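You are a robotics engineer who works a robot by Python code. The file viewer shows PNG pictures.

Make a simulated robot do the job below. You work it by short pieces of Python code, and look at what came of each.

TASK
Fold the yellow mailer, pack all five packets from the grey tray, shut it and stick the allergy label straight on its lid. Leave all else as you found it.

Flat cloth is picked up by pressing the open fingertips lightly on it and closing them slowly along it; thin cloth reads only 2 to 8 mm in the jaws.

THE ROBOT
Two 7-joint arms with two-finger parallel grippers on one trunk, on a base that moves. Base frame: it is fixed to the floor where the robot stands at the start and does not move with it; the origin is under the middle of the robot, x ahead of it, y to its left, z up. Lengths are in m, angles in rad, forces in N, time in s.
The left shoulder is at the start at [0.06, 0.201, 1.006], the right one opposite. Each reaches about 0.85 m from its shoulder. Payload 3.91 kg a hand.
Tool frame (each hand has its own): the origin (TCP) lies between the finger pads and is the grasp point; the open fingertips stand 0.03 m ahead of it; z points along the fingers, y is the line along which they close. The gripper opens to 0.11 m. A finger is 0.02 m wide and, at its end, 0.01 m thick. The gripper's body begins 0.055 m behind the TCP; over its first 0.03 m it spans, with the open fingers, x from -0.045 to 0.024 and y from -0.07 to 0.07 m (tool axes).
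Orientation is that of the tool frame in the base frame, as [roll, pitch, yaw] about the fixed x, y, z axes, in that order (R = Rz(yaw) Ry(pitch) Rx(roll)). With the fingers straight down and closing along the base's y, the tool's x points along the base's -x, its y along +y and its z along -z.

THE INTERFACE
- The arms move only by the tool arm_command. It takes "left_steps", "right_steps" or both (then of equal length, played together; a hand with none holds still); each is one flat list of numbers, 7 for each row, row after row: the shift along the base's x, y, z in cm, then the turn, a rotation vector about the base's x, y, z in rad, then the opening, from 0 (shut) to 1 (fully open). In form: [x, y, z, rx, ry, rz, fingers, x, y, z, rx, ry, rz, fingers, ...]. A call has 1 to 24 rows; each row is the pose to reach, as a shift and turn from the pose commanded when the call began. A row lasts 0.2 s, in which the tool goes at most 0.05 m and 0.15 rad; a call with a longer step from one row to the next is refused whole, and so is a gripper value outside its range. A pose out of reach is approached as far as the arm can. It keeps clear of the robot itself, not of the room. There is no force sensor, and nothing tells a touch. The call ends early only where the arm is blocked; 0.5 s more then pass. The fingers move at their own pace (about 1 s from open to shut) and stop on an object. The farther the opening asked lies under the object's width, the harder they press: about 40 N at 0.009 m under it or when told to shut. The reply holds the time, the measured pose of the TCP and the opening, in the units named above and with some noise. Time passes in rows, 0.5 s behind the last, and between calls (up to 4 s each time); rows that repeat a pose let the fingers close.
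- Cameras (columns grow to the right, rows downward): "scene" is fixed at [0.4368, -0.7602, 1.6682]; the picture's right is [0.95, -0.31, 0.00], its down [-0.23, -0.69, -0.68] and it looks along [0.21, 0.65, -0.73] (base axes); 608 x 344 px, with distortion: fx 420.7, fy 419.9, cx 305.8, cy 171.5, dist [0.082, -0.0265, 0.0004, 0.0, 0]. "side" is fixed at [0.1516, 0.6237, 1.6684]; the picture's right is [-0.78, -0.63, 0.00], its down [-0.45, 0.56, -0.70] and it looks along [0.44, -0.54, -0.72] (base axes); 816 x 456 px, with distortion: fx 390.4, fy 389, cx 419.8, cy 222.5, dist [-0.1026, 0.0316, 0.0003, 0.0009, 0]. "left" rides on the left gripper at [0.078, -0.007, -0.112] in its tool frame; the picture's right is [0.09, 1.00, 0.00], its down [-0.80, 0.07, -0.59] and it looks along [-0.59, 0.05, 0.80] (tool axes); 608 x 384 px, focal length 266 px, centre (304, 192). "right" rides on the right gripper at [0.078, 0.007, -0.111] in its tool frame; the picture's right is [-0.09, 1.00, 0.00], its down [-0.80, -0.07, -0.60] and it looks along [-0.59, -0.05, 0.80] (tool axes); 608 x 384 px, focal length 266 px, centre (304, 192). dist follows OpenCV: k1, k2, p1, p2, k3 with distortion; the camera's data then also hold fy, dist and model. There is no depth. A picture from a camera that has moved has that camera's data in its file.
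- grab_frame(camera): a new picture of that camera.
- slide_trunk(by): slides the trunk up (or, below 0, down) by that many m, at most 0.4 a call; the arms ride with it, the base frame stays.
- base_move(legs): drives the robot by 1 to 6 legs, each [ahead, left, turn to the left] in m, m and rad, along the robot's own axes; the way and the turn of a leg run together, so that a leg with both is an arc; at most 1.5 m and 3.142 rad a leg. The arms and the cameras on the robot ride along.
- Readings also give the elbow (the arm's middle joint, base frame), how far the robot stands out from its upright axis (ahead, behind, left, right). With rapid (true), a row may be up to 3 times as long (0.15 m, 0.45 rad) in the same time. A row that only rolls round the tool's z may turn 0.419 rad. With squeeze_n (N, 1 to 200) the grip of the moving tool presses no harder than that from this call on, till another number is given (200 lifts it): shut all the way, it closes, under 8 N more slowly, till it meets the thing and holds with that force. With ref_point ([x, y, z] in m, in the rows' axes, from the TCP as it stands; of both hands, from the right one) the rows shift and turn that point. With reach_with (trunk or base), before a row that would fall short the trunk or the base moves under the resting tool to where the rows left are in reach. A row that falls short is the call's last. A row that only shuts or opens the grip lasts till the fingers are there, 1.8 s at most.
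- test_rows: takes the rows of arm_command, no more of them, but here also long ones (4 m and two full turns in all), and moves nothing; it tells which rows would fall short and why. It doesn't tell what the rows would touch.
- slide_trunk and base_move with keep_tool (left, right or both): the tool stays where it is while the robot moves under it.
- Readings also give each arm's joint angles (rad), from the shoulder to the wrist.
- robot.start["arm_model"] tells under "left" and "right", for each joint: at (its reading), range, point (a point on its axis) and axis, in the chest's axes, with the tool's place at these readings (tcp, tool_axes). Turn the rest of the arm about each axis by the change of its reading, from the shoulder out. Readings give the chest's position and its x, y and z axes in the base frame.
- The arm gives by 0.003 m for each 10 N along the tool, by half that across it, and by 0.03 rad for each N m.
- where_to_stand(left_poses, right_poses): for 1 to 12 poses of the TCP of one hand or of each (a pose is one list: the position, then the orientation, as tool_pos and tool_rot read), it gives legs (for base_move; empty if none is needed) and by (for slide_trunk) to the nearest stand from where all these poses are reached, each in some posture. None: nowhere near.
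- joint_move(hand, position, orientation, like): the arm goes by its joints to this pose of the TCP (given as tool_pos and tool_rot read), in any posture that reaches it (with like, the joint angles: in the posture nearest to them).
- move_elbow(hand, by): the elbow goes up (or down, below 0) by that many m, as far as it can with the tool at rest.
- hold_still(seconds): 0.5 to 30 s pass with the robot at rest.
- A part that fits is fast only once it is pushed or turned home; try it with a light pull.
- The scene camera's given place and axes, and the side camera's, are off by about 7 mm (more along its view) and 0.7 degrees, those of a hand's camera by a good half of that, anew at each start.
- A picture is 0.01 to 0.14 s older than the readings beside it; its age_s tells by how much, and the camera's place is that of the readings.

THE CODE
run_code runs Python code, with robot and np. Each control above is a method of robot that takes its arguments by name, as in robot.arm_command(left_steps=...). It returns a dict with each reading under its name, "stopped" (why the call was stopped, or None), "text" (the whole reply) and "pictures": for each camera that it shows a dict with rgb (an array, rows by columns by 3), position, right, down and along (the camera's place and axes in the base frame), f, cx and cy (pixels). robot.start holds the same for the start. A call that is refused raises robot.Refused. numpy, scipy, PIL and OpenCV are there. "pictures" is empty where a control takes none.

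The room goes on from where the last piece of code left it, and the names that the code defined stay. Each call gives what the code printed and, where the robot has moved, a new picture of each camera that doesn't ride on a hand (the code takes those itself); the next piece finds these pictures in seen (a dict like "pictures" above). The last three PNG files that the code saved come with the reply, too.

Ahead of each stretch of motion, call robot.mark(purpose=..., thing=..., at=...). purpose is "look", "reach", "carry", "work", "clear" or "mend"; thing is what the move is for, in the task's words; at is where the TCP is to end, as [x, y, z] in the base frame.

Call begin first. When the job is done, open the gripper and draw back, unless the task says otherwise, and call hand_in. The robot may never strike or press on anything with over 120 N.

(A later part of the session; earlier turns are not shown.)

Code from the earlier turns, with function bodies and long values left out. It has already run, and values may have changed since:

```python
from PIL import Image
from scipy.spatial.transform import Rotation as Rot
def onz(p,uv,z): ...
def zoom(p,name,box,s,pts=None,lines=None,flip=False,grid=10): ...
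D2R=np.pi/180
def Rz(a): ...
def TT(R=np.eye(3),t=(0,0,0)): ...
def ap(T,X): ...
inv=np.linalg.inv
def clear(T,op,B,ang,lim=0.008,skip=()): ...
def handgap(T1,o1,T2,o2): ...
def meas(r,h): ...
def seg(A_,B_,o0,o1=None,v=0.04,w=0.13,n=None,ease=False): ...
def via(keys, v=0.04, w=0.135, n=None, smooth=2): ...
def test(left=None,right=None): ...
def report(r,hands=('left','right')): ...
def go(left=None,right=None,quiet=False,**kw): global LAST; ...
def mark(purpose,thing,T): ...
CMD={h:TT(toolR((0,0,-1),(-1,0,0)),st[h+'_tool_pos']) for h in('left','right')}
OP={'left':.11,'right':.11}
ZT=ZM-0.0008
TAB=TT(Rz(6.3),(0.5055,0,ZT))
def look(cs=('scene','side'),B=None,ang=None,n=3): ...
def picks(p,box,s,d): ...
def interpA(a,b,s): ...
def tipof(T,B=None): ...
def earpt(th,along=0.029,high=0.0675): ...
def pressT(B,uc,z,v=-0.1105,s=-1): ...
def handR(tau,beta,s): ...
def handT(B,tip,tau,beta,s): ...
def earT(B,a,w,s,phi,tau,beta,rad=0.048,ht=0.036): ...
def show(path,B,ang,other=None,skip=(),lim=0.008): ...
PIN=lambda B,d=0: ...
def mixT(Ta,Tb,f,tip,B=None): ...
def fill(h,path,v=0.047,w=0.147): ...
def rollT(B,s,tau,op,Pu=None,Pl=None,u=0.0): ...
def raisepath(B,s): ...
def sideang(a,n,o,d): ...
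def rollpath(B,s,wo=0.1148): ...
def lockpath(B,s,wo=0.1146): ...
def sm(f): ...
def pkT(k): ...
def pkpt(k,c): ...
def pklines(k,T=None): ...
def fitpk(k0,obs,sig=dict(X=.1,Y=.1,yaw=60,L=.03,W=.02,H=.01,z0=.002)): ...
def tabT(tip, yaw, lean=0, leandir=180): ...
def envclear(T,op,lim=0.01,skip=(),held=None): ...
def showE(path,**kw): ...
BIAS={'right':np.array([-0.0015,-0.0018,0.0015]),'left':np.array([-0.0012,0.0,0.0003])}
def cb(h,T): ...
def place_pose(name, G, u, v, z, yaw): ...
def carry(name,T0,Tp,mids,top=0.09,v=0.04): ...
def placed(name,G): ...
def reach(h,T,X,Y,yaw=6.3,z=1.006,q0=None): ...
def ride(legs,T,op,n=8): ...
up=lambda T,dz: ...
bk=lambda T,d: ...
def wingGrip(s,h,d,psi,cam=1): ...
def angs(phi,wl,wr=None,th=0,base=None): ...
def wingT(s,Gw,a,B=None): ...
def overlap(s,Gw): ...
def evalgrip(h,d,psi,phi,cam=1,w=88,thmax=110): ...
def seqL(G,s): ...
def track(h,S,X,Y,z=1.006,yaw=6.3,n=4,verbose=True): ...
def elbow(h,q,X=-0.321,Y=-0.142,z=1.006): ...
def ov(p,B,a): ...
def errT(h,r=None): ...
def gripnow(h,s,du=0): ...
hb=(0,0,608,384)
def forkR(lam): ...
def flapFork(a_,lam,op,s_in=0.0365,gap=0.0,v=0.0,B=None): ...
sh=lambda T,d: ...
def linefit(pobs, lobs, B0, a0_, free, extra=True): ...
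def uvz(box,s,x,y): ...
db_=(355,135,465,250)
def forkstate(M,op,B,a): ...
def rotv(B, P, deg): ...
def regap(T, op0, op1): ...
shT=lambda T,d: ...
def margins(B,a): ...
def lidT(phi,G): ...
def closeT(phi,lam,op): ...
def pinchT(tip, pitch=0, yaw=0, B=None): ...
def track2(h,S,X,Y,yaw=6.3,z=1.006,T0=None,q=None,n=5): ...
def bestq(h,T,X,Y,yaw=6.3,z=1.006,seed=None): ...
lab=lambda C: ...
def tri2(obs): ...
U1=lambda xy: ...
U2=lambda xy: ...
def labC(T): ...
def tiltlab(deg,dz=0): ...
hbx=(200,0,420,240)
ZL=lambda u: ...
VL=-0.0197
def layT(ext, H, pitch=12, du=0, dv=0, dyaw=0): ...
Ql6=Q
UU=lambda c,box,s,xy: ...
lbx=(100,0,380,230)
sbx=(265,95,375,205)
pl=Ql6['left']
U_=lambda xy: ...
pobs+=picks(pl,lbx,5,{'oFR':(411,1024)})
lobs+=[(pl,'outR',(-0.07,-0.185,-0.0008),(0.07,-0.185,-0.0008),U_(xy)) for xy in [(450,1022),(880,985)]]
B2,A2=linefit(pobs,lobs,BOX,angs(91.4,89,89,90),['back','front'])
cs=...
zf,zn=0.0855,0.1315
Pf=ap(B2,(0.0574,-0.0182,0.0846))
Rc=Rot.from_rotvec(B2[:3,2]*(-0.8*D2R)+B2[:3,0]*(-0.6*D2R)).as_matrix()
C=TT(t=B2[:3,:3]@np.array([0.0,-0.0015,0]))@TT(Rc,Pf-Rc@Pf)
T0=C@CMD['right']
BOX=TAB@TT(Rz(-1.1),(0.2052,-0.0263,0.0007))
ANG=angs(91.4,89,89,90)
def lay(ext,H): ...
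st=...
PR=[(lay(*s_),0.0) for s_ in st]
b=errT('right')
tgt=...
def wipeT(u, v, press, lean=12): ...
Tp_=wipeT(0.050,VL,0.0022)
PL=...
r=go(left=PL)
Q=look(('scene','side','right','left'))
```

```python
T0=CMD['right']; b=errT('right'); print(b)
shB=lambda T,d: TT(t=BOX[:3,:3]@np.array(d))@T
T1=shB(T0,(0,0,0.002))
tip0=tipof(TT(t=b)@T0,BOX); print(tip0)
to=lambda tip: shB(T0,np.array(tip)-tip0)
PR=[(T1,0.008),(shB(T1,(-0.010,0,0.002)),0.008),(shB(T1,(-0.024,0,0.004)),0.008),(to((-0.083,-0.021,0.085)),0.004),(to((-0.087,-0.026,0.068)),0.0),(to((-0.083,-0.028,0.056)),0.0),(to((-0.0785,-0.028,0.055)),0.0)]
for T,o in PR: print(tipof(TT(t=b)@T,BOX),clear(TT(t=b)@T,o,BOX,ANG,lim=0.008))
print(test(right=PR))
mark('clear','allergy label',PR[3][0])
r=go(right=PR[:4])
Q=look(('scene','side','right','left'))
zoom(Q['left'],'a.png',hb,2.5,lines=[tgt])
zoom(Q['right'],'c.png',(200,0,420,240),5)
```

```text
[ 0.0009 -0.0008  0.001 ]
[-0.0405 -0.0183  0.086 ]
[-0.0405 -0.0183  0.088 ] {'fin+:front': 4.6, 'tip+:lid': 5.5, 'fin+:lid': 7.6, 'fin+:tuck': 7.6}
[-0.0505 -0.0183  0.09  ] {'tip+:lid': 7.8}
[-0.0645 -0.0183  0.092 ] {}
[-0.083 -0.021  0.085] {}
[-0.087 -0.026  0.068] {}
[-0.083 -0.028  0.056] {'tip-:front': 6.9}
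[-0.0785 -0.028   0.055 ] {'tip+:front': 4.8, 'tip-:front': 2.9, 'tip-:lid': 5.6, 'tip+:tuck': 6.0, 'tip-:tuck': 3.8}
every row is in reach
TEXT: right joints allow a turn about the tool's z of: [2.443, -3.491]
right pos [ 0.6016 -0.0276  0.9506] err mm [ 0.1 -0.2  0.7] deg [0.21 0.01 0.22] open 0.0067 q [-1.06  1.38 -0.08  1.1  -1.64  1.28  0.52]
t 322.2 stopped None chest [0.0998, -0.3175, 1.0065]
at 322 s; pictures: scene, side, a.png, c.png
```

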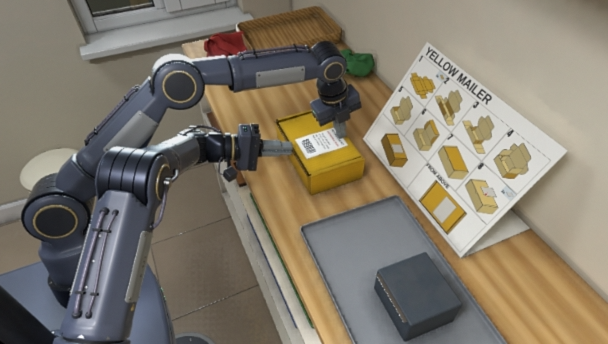

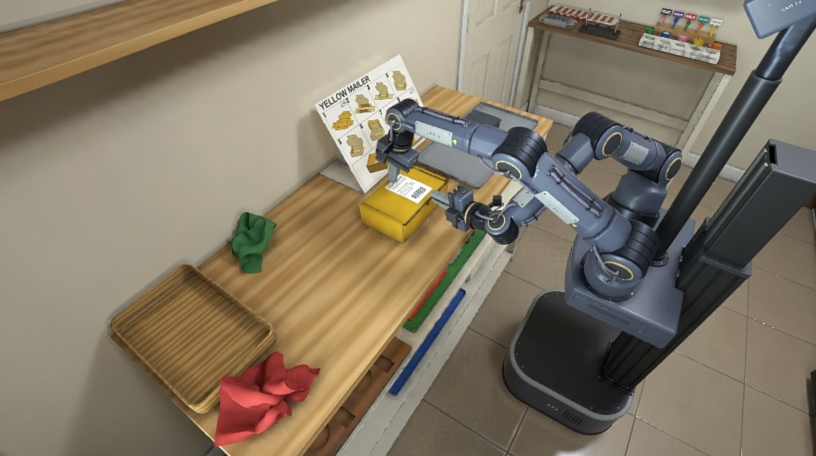

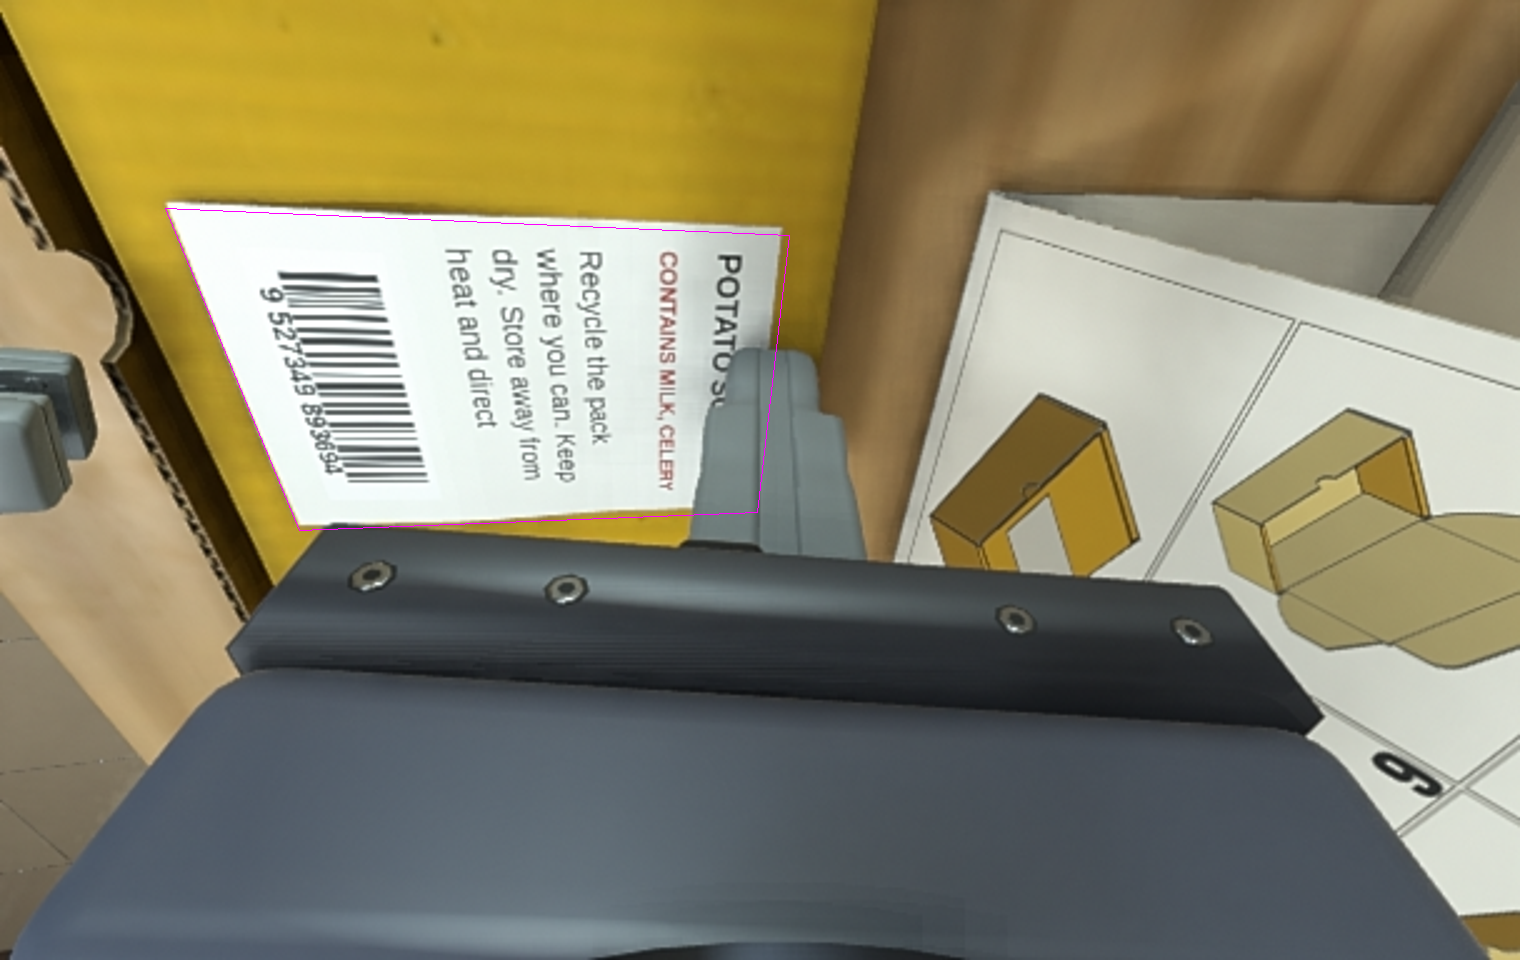

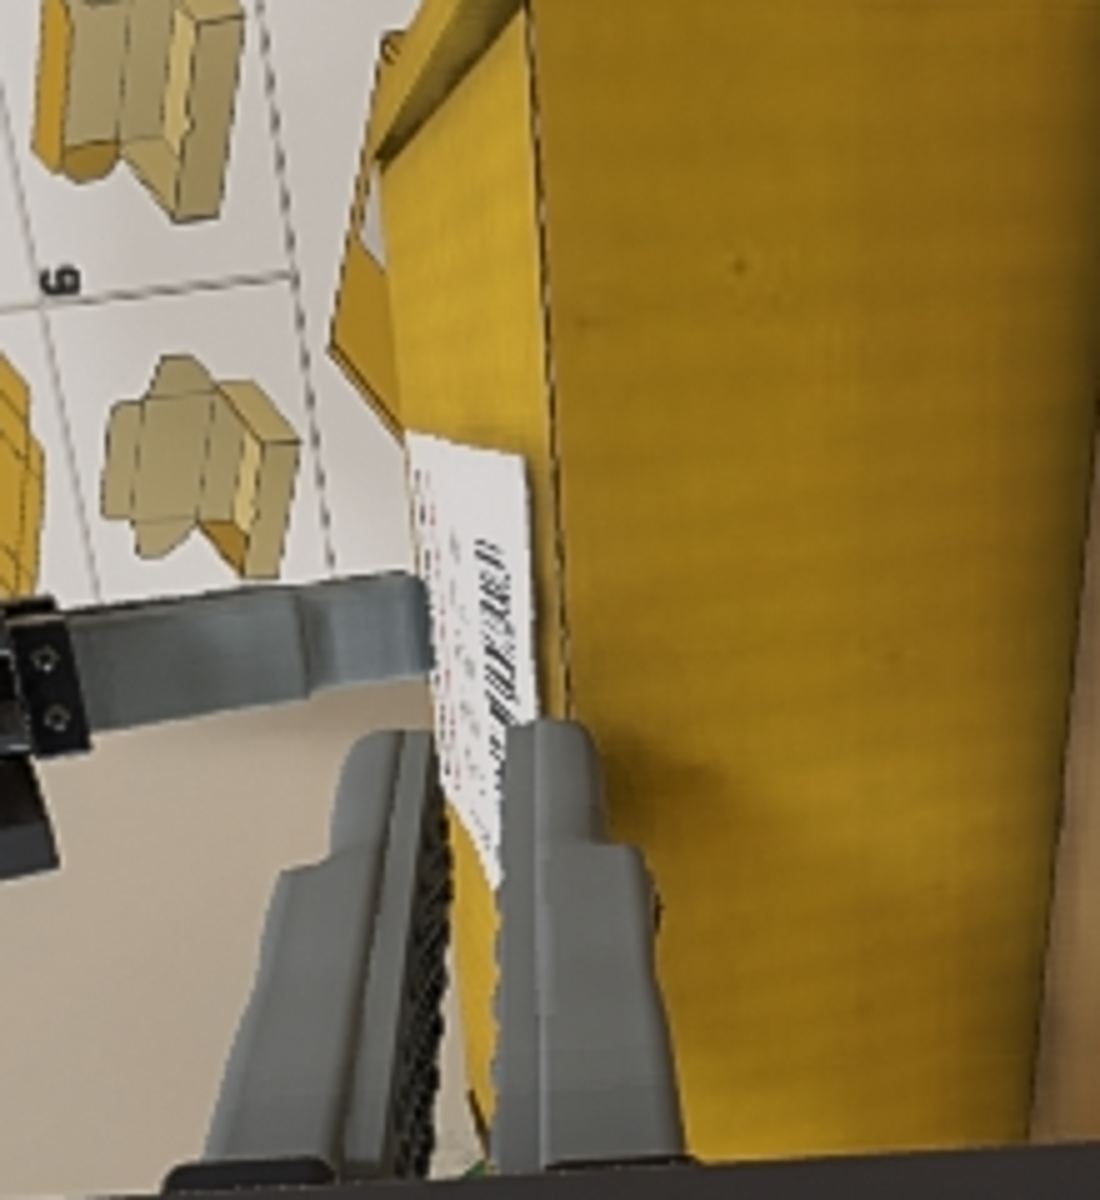

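```python
Qf=Q
pl=Qf['left']
for xy in [(45,248),(108,362),(0,160),(245,618)]:
    print('wall top',ap(inv(BOX),onz(pl,uvz(hb,2.5,*xy),ZT+0.0718)).round(4))
for xy in [(8,20),(112,250),(275,585)]:
    print('lid edge',ap(inv(BOX),onz(pl,uvz(hb,2.5,*xy),ZT+0.070)).round(4))
zoom(Qf['scene'],'a.png',sbx,10)
zoom(Qf['side'],'b.png',(355,145,465,250),10)
zoom(Qf['right'],'c.png',hb,2.5)
```

```text
wall top [-0.0778  0.0111  0.0711]
wall top [-0.0775 -0.0111  0.0711]
wall top [-0.0776  0.0255  0.0711]
wall top [-0.0773 -0.085   0.0711]
lid edge [-0.0682  0.0453  0.0693]
lid edge [-0.0689  0.0105  0.0693]
lid edge [-0.0682 -0.0757  0.0693]
at 322 s; pictures: a.png, b.png, c.png
```

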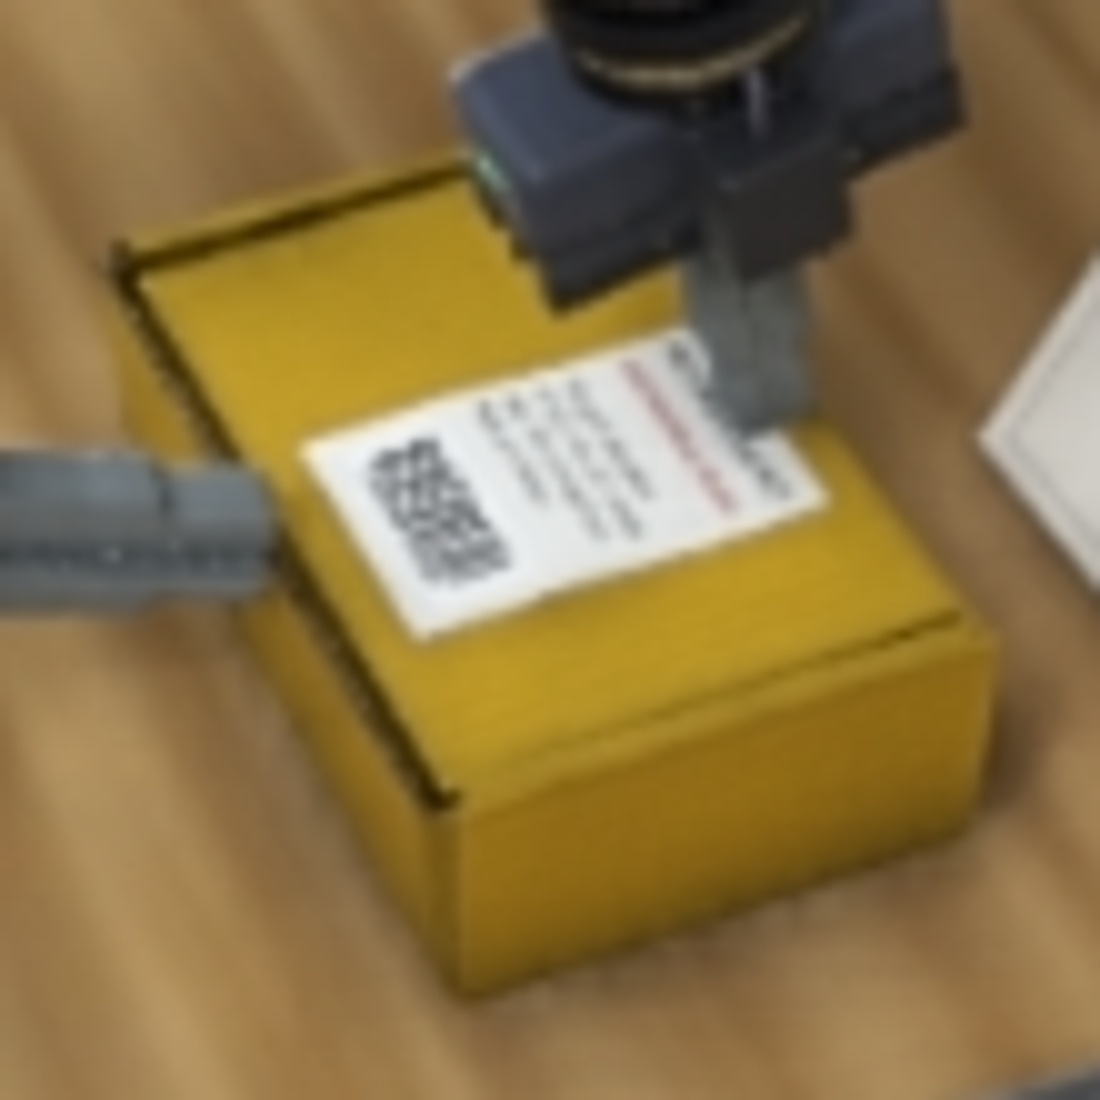

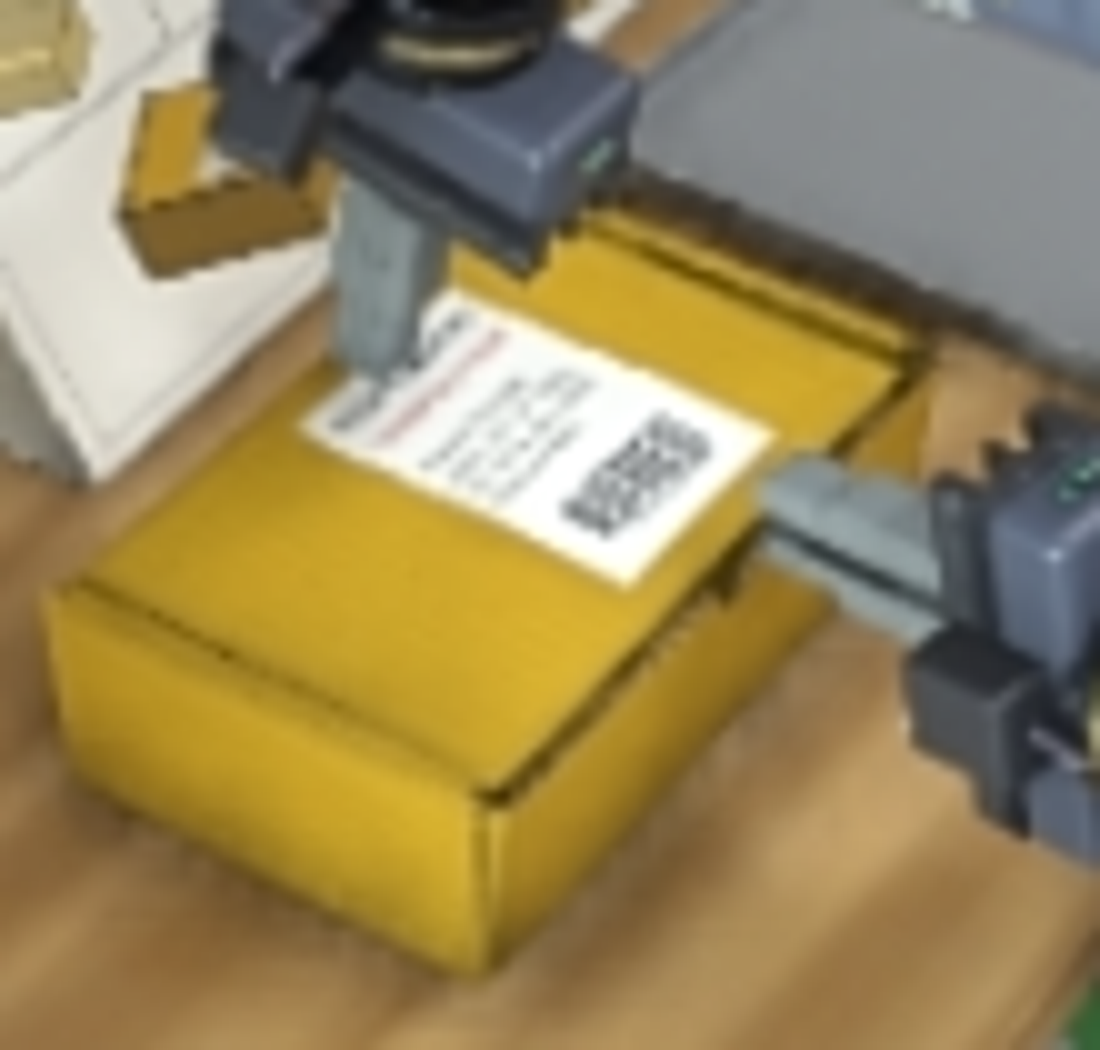

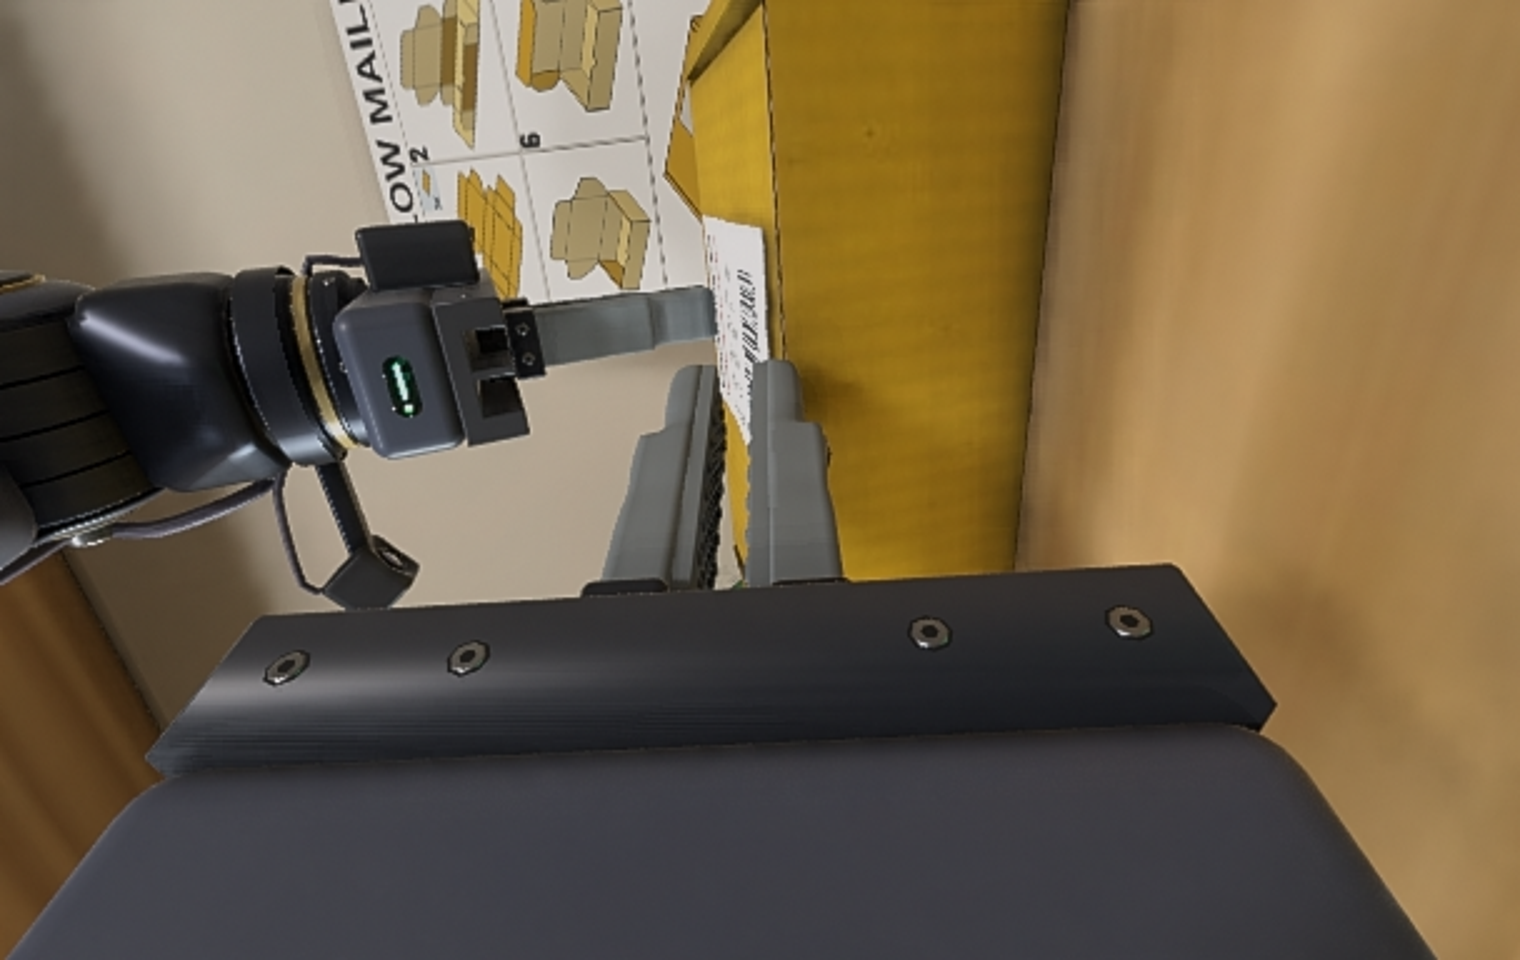

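```python
ANG['front']=85.1
b=errT('right'); tip0=tipof(TT(t=b)@CMD['right'],BOX); T0=CMD['right']; print(tip0)
to=lambda tip: shB(T0,np.array(tip)-tip0)
PR=[(to((-0.092,-0.023,0.084)),0.0),(to((-0.094,-0.027,0.068)),0.0),(to((-0.089,-0.028,0.056)),0.0),(to((-0.083,-0.028,0.055)),0.0),(to((-0.079,-0.028,0.055)),0.0),(to((-0.0765,-0.028,0.055)),0.0),(to((-0.075,-0.028,0.055)),0.0)]
for T,o in PR: print(tipof(TT(t=b)@T,BOX),clear(TT(t=b)@T,0.012,BOX,ANG,lim=0.008))
print(test(right=PR))
mark('mend','front wall of the yellow mailer',PR[-1][0])
r=go(right=PR); report(r,('left',))
Q=look(('scene','side','right','left')); pl=Q['left']
zoom(Q['left'],'a.png',hb,2.5,lines=[tgt])
zoom(Q['scene'],'b.png',sbx,10)
print(tipof(meas(r,'right'),BOX))
```

```text
[-0.0842 -0.0203  0.0844]
[-0.092 -0.023  0.084] {}
[-0.094 -0.027  0.068] {}
[-0.089 -0.028  0.056] {'tip-:front': 6.2}
[-0.083 -0.028  0.055] {'tip+:front': 7.1, 'tip-:front': 1.5, 'tip-:lid': 7.1, 'tip-:tuck': 7.0}
[-0.079 -0.028  0.055] {'tip+:front': 3.6, 'tip-:front': -2.0, 'tip-:lid': 3.2, 'tip+:tuck': 7.7, 'tip-:tuck': 3.2}
[-0.0765 -0.028   0.055 ] {'tip+:front': 1.2, 'tip-:front': -3.9, 'tip-:lid': 0.9, 'tip+:tuck': 5.2, 'tip-:tuck': 0.8}
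[-0.075 -0.028  0.055] {'tip+:front': -0.3, 'tip-:front': -4.5, 'tip-:lid': -0.6, 'tip+:tuck': 3.7, 'tip-:tuck': -0.6}
every row is in reach
TEXT: right joints allow a turn about the tool's z of: [2.443, -3.491]
right pos [ 0.61   -0.0353  0.9206] err mm [-1.4 -1.1  0.1] deg [-0.06  0.15  0.44] open 0.0001 q [-1.04  1.42 -0.1   1.11 -1.66  1.26  0.58]
t 323.9 stopped None chest [0.0997, -0.3174, 1.0065]
left pos [ 0.7644 -0.0177  0.9644] err mm [-2.1  2.9  3.1] deg [ 0.18 -0.11  0.14] open 0.0001 q [-0.05  0.98  0.02  0.68 -0.39  1.29 -1.5 ]
t 323.9 stopped None chest [0.0997, -0.3174, 1.0065]
[-0.0761 -0.0286  0.0546]
at 324 s; pictures: scene, side, a.png, b.png
```

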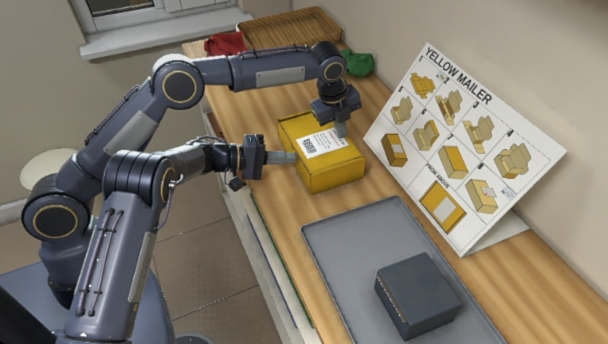

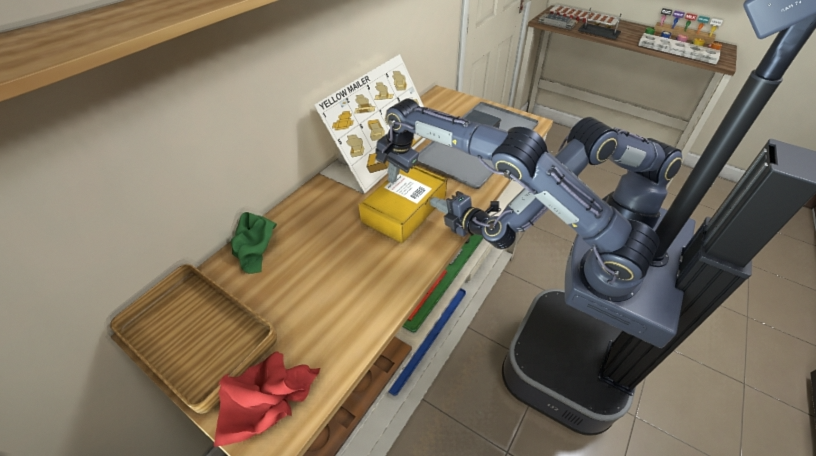

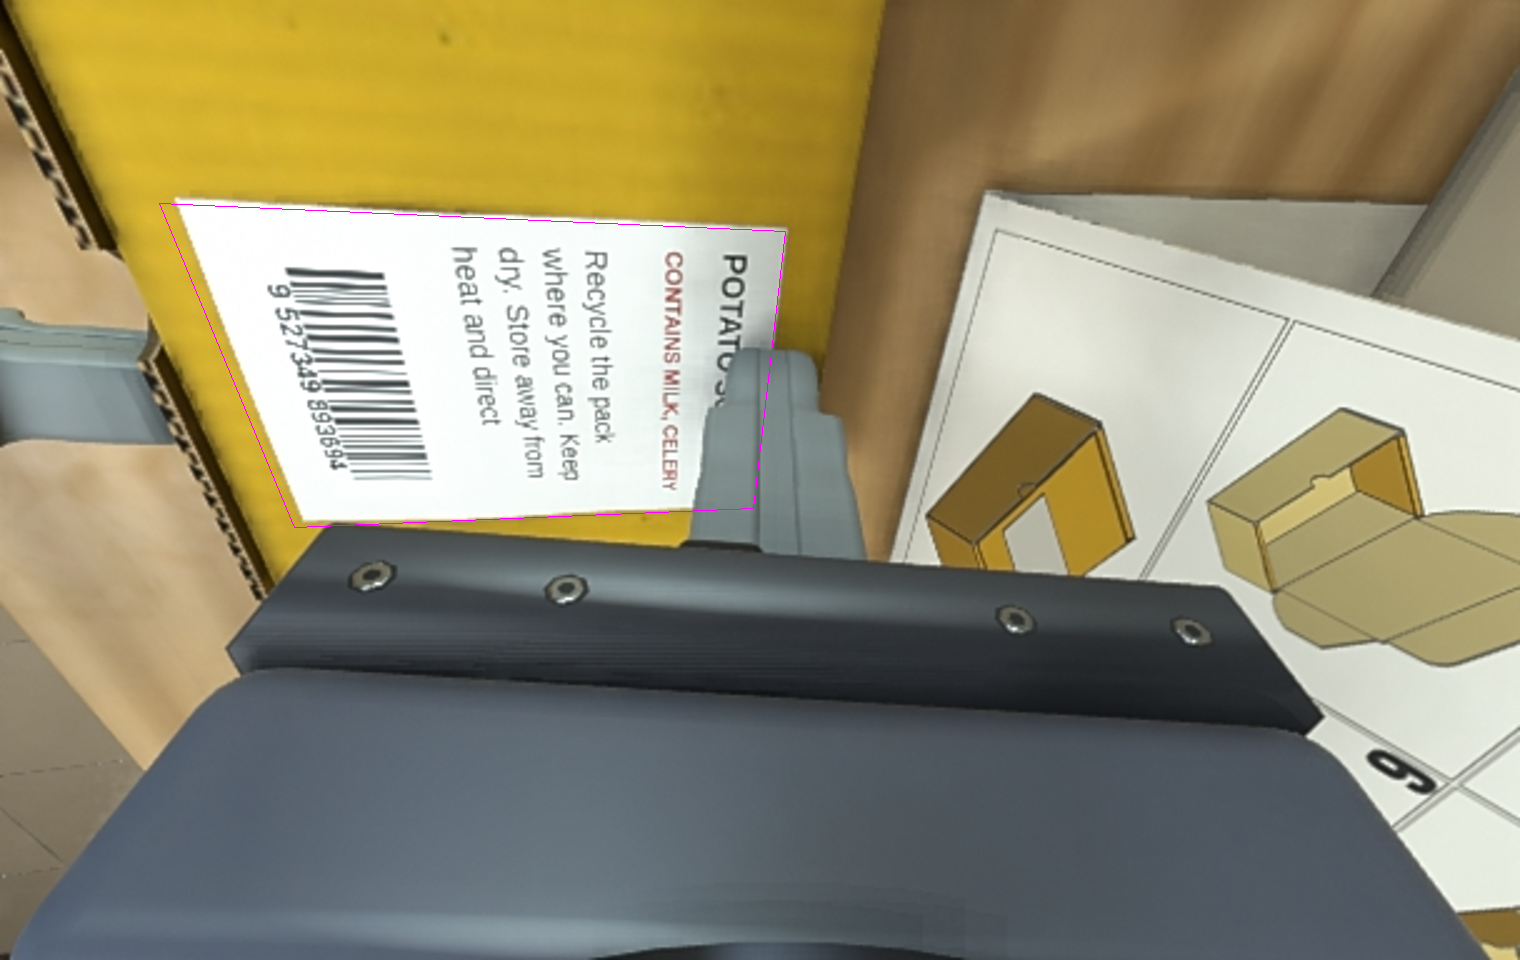

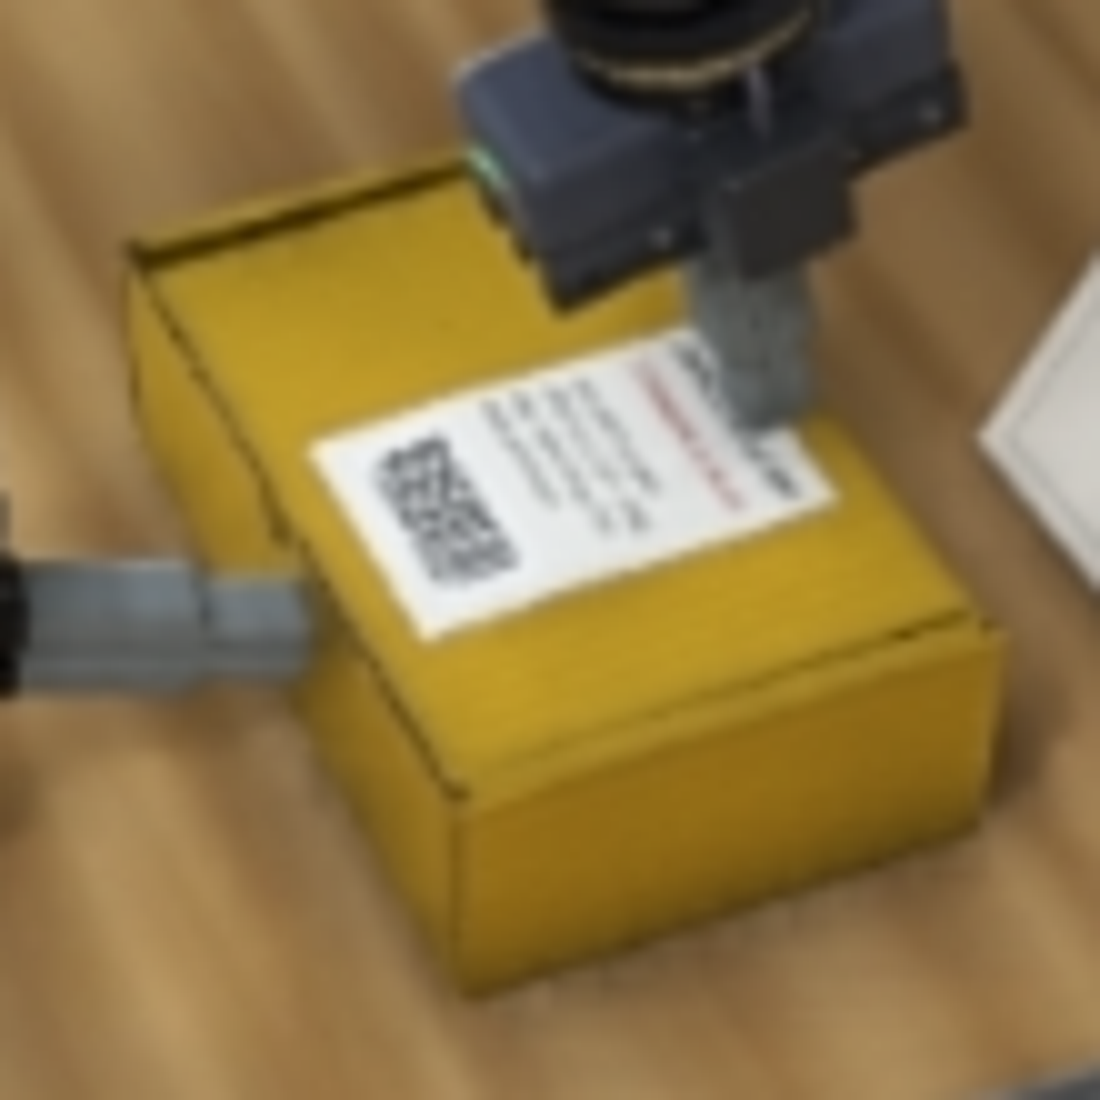

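```python
import inspect
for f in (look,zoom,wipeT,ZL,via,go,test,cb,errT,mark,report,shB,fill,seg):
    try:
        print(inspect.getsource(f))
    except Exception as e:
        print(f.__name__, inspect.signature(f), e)
print(VL, sbx, db_, lbx, hb)
print(np.round(np.array(tgt),4))
```

```text
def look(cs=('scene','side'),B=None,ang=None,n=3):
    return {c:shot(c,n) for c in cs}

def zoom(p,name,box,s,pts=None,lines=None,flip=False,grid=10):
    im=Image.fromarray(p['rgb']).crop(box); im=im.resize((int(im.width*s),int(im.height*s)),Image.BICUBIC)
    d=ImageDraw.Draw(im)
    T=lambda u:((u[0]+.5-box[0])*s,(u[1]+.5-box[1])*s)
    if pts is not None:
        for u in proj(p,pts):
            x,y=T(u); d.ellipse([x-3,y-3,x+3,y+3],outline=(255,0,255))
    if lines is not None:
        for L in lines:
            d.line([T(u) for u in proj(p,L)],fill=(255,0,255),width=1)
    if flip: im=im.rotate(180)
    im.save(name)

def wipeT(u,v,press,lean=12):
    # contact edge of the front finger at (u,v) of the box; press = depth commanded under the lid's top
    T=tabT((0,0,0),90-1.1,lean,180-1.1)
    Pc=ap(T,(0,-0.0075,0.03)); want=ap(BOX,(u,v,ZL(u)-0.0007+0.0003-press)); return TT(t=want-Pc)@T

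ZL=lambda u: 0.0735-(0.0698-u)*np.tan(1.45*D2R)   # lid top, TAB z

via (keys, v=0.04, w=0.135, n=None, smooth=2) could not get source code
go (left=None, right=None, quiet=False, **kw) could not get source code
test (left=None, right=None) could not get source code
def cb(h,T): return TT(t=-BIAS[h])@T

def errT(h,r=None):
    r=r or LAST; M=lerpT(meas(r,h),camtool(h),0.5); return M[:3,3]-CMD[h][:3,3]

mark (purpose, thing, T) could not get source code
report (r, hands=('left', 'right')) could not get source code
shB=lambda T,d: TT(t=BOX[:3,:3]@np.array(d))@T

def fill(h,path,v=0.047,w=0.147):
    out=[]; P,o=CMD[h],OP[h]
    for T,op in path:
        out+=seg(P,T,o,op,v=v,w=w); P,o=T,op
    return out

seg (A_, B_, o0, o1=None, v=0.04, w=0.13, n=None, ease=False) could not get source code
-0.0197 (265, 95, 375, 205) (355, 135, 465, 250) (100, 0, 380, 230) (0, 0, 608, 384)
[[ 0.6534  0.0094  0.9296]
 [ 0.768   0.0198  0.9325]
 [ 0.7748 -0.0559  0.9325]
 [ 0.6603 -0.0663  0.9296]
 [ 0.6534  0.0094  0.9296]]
at 324 s; pictures: none, as the robot has not moved
```

```python
P=look(('scene','side','left','right'))
zoom(P['scene'],'a.png',sbx,9,lines=[tgt])
zoom(P['side'],'b.png',db_,9,lines=[tgt])
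L=Image.fromarray(P['left']['rgb']);R_=Image.fromarray(P['right']['rgb'])
im=Image.new('RGB',(1216,384));im.paste(L,(0,0));im.paste(R_,(608,0));im.save('c.png')
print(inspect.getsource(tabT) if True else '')
```

```text
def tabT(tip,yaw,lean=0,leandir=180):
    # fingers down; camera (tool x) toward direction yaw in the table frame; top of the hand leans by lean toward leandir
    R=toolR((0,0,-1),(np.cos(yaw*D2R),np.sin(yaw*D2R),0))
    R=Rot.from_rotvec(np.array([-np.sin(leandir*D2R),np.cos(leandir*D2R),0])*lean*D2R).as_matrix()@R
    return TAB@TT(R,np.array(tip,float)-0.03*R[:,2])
at 324 s; pictures: a.png, b.png, c.png
```

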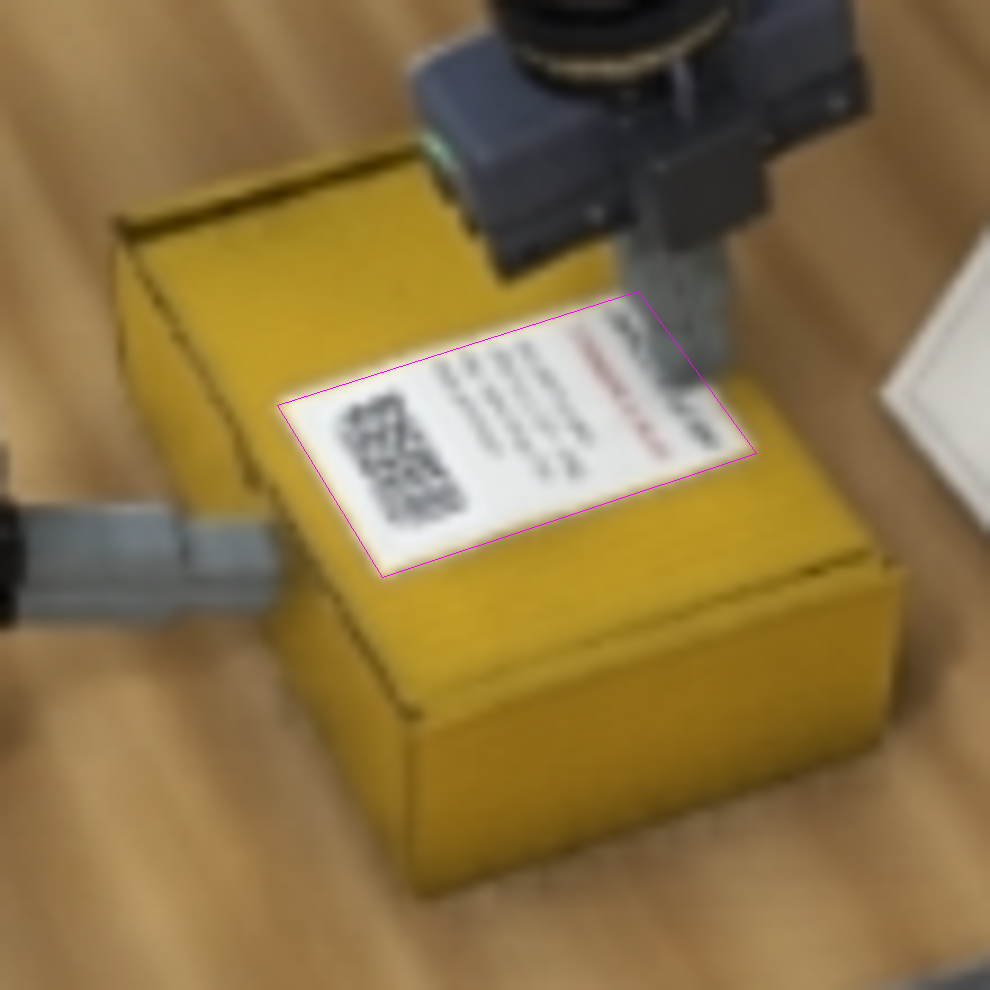

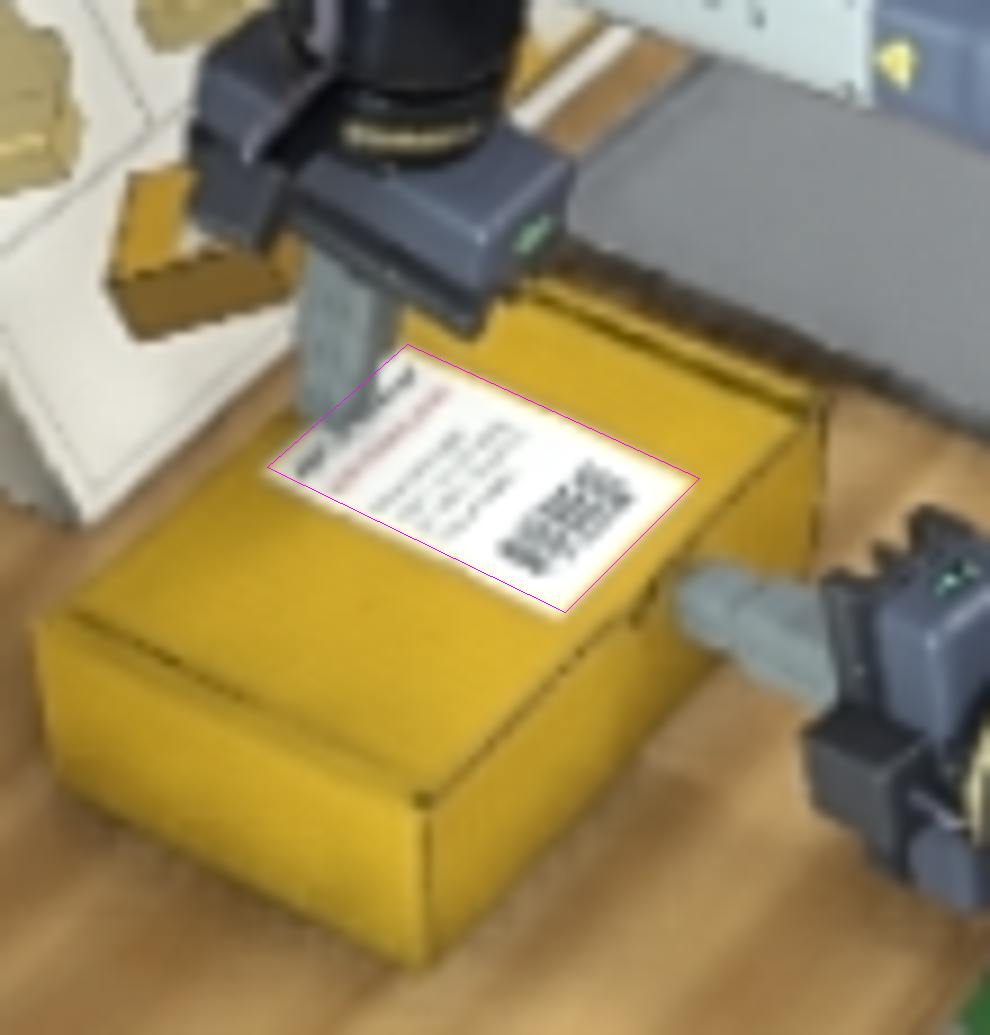

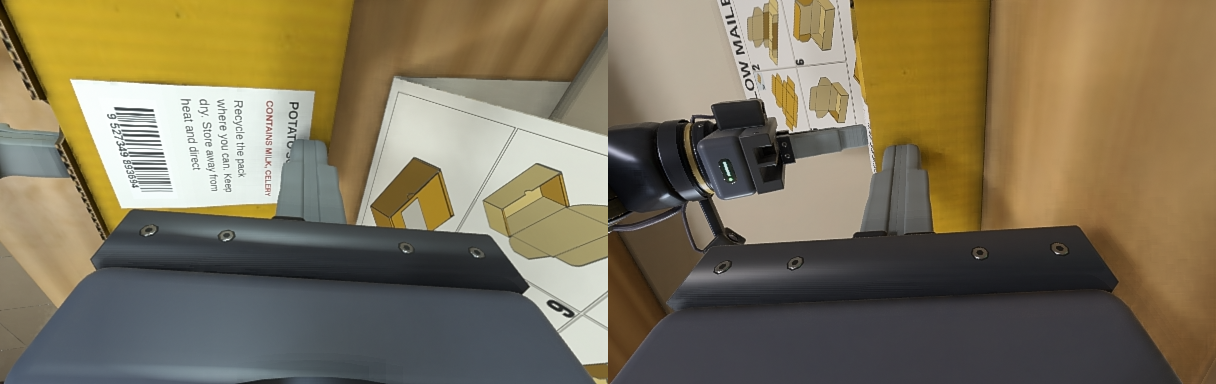

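```python
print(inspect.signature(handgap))
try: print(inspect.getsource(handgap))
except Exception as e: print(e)
for lean in (12,6,0):
  for u in (0.05,0.0,-0.03,-0.045,-0.052):
    T=wipeT(u,VL,0.0006,lean)
    try: print(lean,u,handgap(T,CMD['right']))
    except Exception as e: print(e)
print(errT('left'),errT('right'),OP)
print(np.round(np.linalg.inv(BOX)@CMD['right'],3))
print(np.round(np.linalg.inv(BOX)@CMD['left'],3))
```

```text
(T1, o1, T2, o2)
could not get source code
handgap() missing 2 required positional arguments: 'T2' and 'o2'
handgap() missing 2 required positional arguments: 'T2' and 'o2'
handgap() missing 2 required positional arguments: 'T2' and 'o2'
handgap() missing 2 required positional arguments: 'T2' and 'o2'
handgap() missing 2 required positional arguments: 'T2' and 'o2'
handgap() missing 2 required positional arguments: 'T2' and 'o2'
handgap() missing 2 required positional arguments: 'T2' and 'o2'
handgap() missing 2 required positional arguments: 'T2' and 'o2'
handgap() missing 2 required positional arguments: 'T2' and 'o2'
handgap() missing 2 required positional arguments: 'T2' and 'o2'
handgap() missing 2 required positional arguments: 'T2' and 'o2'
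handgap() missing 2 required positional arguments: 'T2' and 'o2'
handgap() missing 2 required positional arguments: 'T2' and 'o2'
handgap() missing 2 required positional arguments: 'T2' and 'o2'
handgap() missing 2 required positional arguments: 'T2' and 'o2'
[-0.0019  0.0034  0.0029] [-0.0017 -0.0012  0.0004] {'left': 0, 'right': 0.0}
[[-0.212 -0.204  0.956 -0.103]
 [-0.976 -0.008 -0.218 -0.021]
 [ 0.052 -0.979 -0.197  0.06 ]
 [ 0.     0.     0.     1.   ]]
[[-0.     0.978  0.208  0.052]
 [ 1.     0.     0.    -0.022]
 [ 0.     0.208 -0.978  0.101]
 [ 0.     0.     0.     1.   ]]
at 324 s; pictures: none, as the robot has not moved
```

```python
for lean in (12,6,0,-6):
  print(lean,[ (u,np.round(handgap(wipeT(u,VL,0.0006,lean),0,CMD['right'],0),4)) for u in (0.05,0.0,-0.03,-0.045,-0.052)])
# right hand body corners in box frame
Rb=np.linalg.inv(BOX)@CMD['right']
for z in (-0.055,-0.085):
  for x in (-0.045,0.024):
    for y in (-0.07,0.07):
        print('R',np.round(ap(Rb,(x,y,z)),3))
Lb=np.linalg.inv(BOX)@wipeT(-0.052,VL,0.0006,12)
for z in (-0.055,-0.085):
  for x in (-0.045,0.024):
    for y in (-0.07,0.07):
        print('L',np.round(ap(Lb,(x,y,z)),3))
```

```text
12 [(0.05, np.float64(0.1002)), (0.0, np.float64(0.0673)), (-0.03, np.float64(0.0391)), (-0.045, np.float64(0.0243)), (-0.052, np.float64(0.0176))]
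6 [(0.05, np.float64(0.1099)), (0.0, np.float64(0.069)), (-0.03, np.float64(0.0391)), (-0.045, np.float64(0.0244)), (-0.052, np.float64(0.0176))]
0 [(0.05, np.float64(0.1189)), (0.0, np.float64(0.069)), (-0.03, np.float64(0.0391)), (-0.045, np.float64(0.0244)), (-0.052, np.float64(0.0177))]
-6 [(0.05, np.float64(0.1189)), (0.0, np.float64(0.069)), (-0.03, np.float64(0.0392)), (-0.045, np.float64(0.0245)), (-0.052, np.float64(0.0177))]
R [-0.132  0.035  0.138]
R [-0.161  0.034  0.   ]
R [-0.147 -0.032  0.141]
R [-0.175 -0.033  0.004]
R [-0.161  0.042  0.143]
R [-0.189  0.041  0.006]
R [-0.175 -0.026  0.147]
R [-0.204 -0.027  0.01 ]
L [-0.131 -0.065  0.14 ]
L [ 0.006 -0.065  0.169]
L [-0.131  0.004  0.14 ]
L [0.006 0.004 0.169]
L [-0.137 -0.065  0.169]
L [-0.    -0.065  0.198]
L [-0.137  0.004  0.169]
L [-0.     0.004  0.198]
at 324 s; pictures: none, as the robot has not moved
```

```python
us=np.linspace(0.05,-0.05,11)[1:]
path=[(cb('left',wipeT(u,VL,0.0008,np.interp(u,[-0.05,0.03,0.05],[4,12,12]))),0) for u in us]
print(test(left=path))
mark('work','allergy label',path[-1][0])
r=go(left=path)
print(errT('left'),errT('right'))
P=look(('scene','side','left','right'))
zoom(P['scene'],'a.png',sbx,9,lines=[tgt])
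zoom(P['side'],'b.png',db_,9,lines=[tgt])
L=Image.fromarray(P['left']['rgb']);R_=Image.fromarray(P['right']['rgb'])
im=Image.new('RGB',(1216,384));im.paste(L,(0,0));im.paste(R_,(608,0));im.save('c.png')
```

```text
every row is in reach
TEXT: left joints allow a turn about the tool's z of: [1.745, -4.538]
left pos [ 0.669  -0.0248  0.9611] err mm [-2.2  4.5  1.4] deg [0.03 0.25 0.31] open 0.0001 q [-0.06  0.74  0.01  1.13 -0.38  1.25 -1.42]
t 326.3 stopped None chest [0.1, -0.3173, 1.0064]
[-0.0016  0.0046  0.0006] [ 0.0002 -0.0003  0.0004]
at 326 s; pictures: scene, side, a.png, b.png, c.png
```

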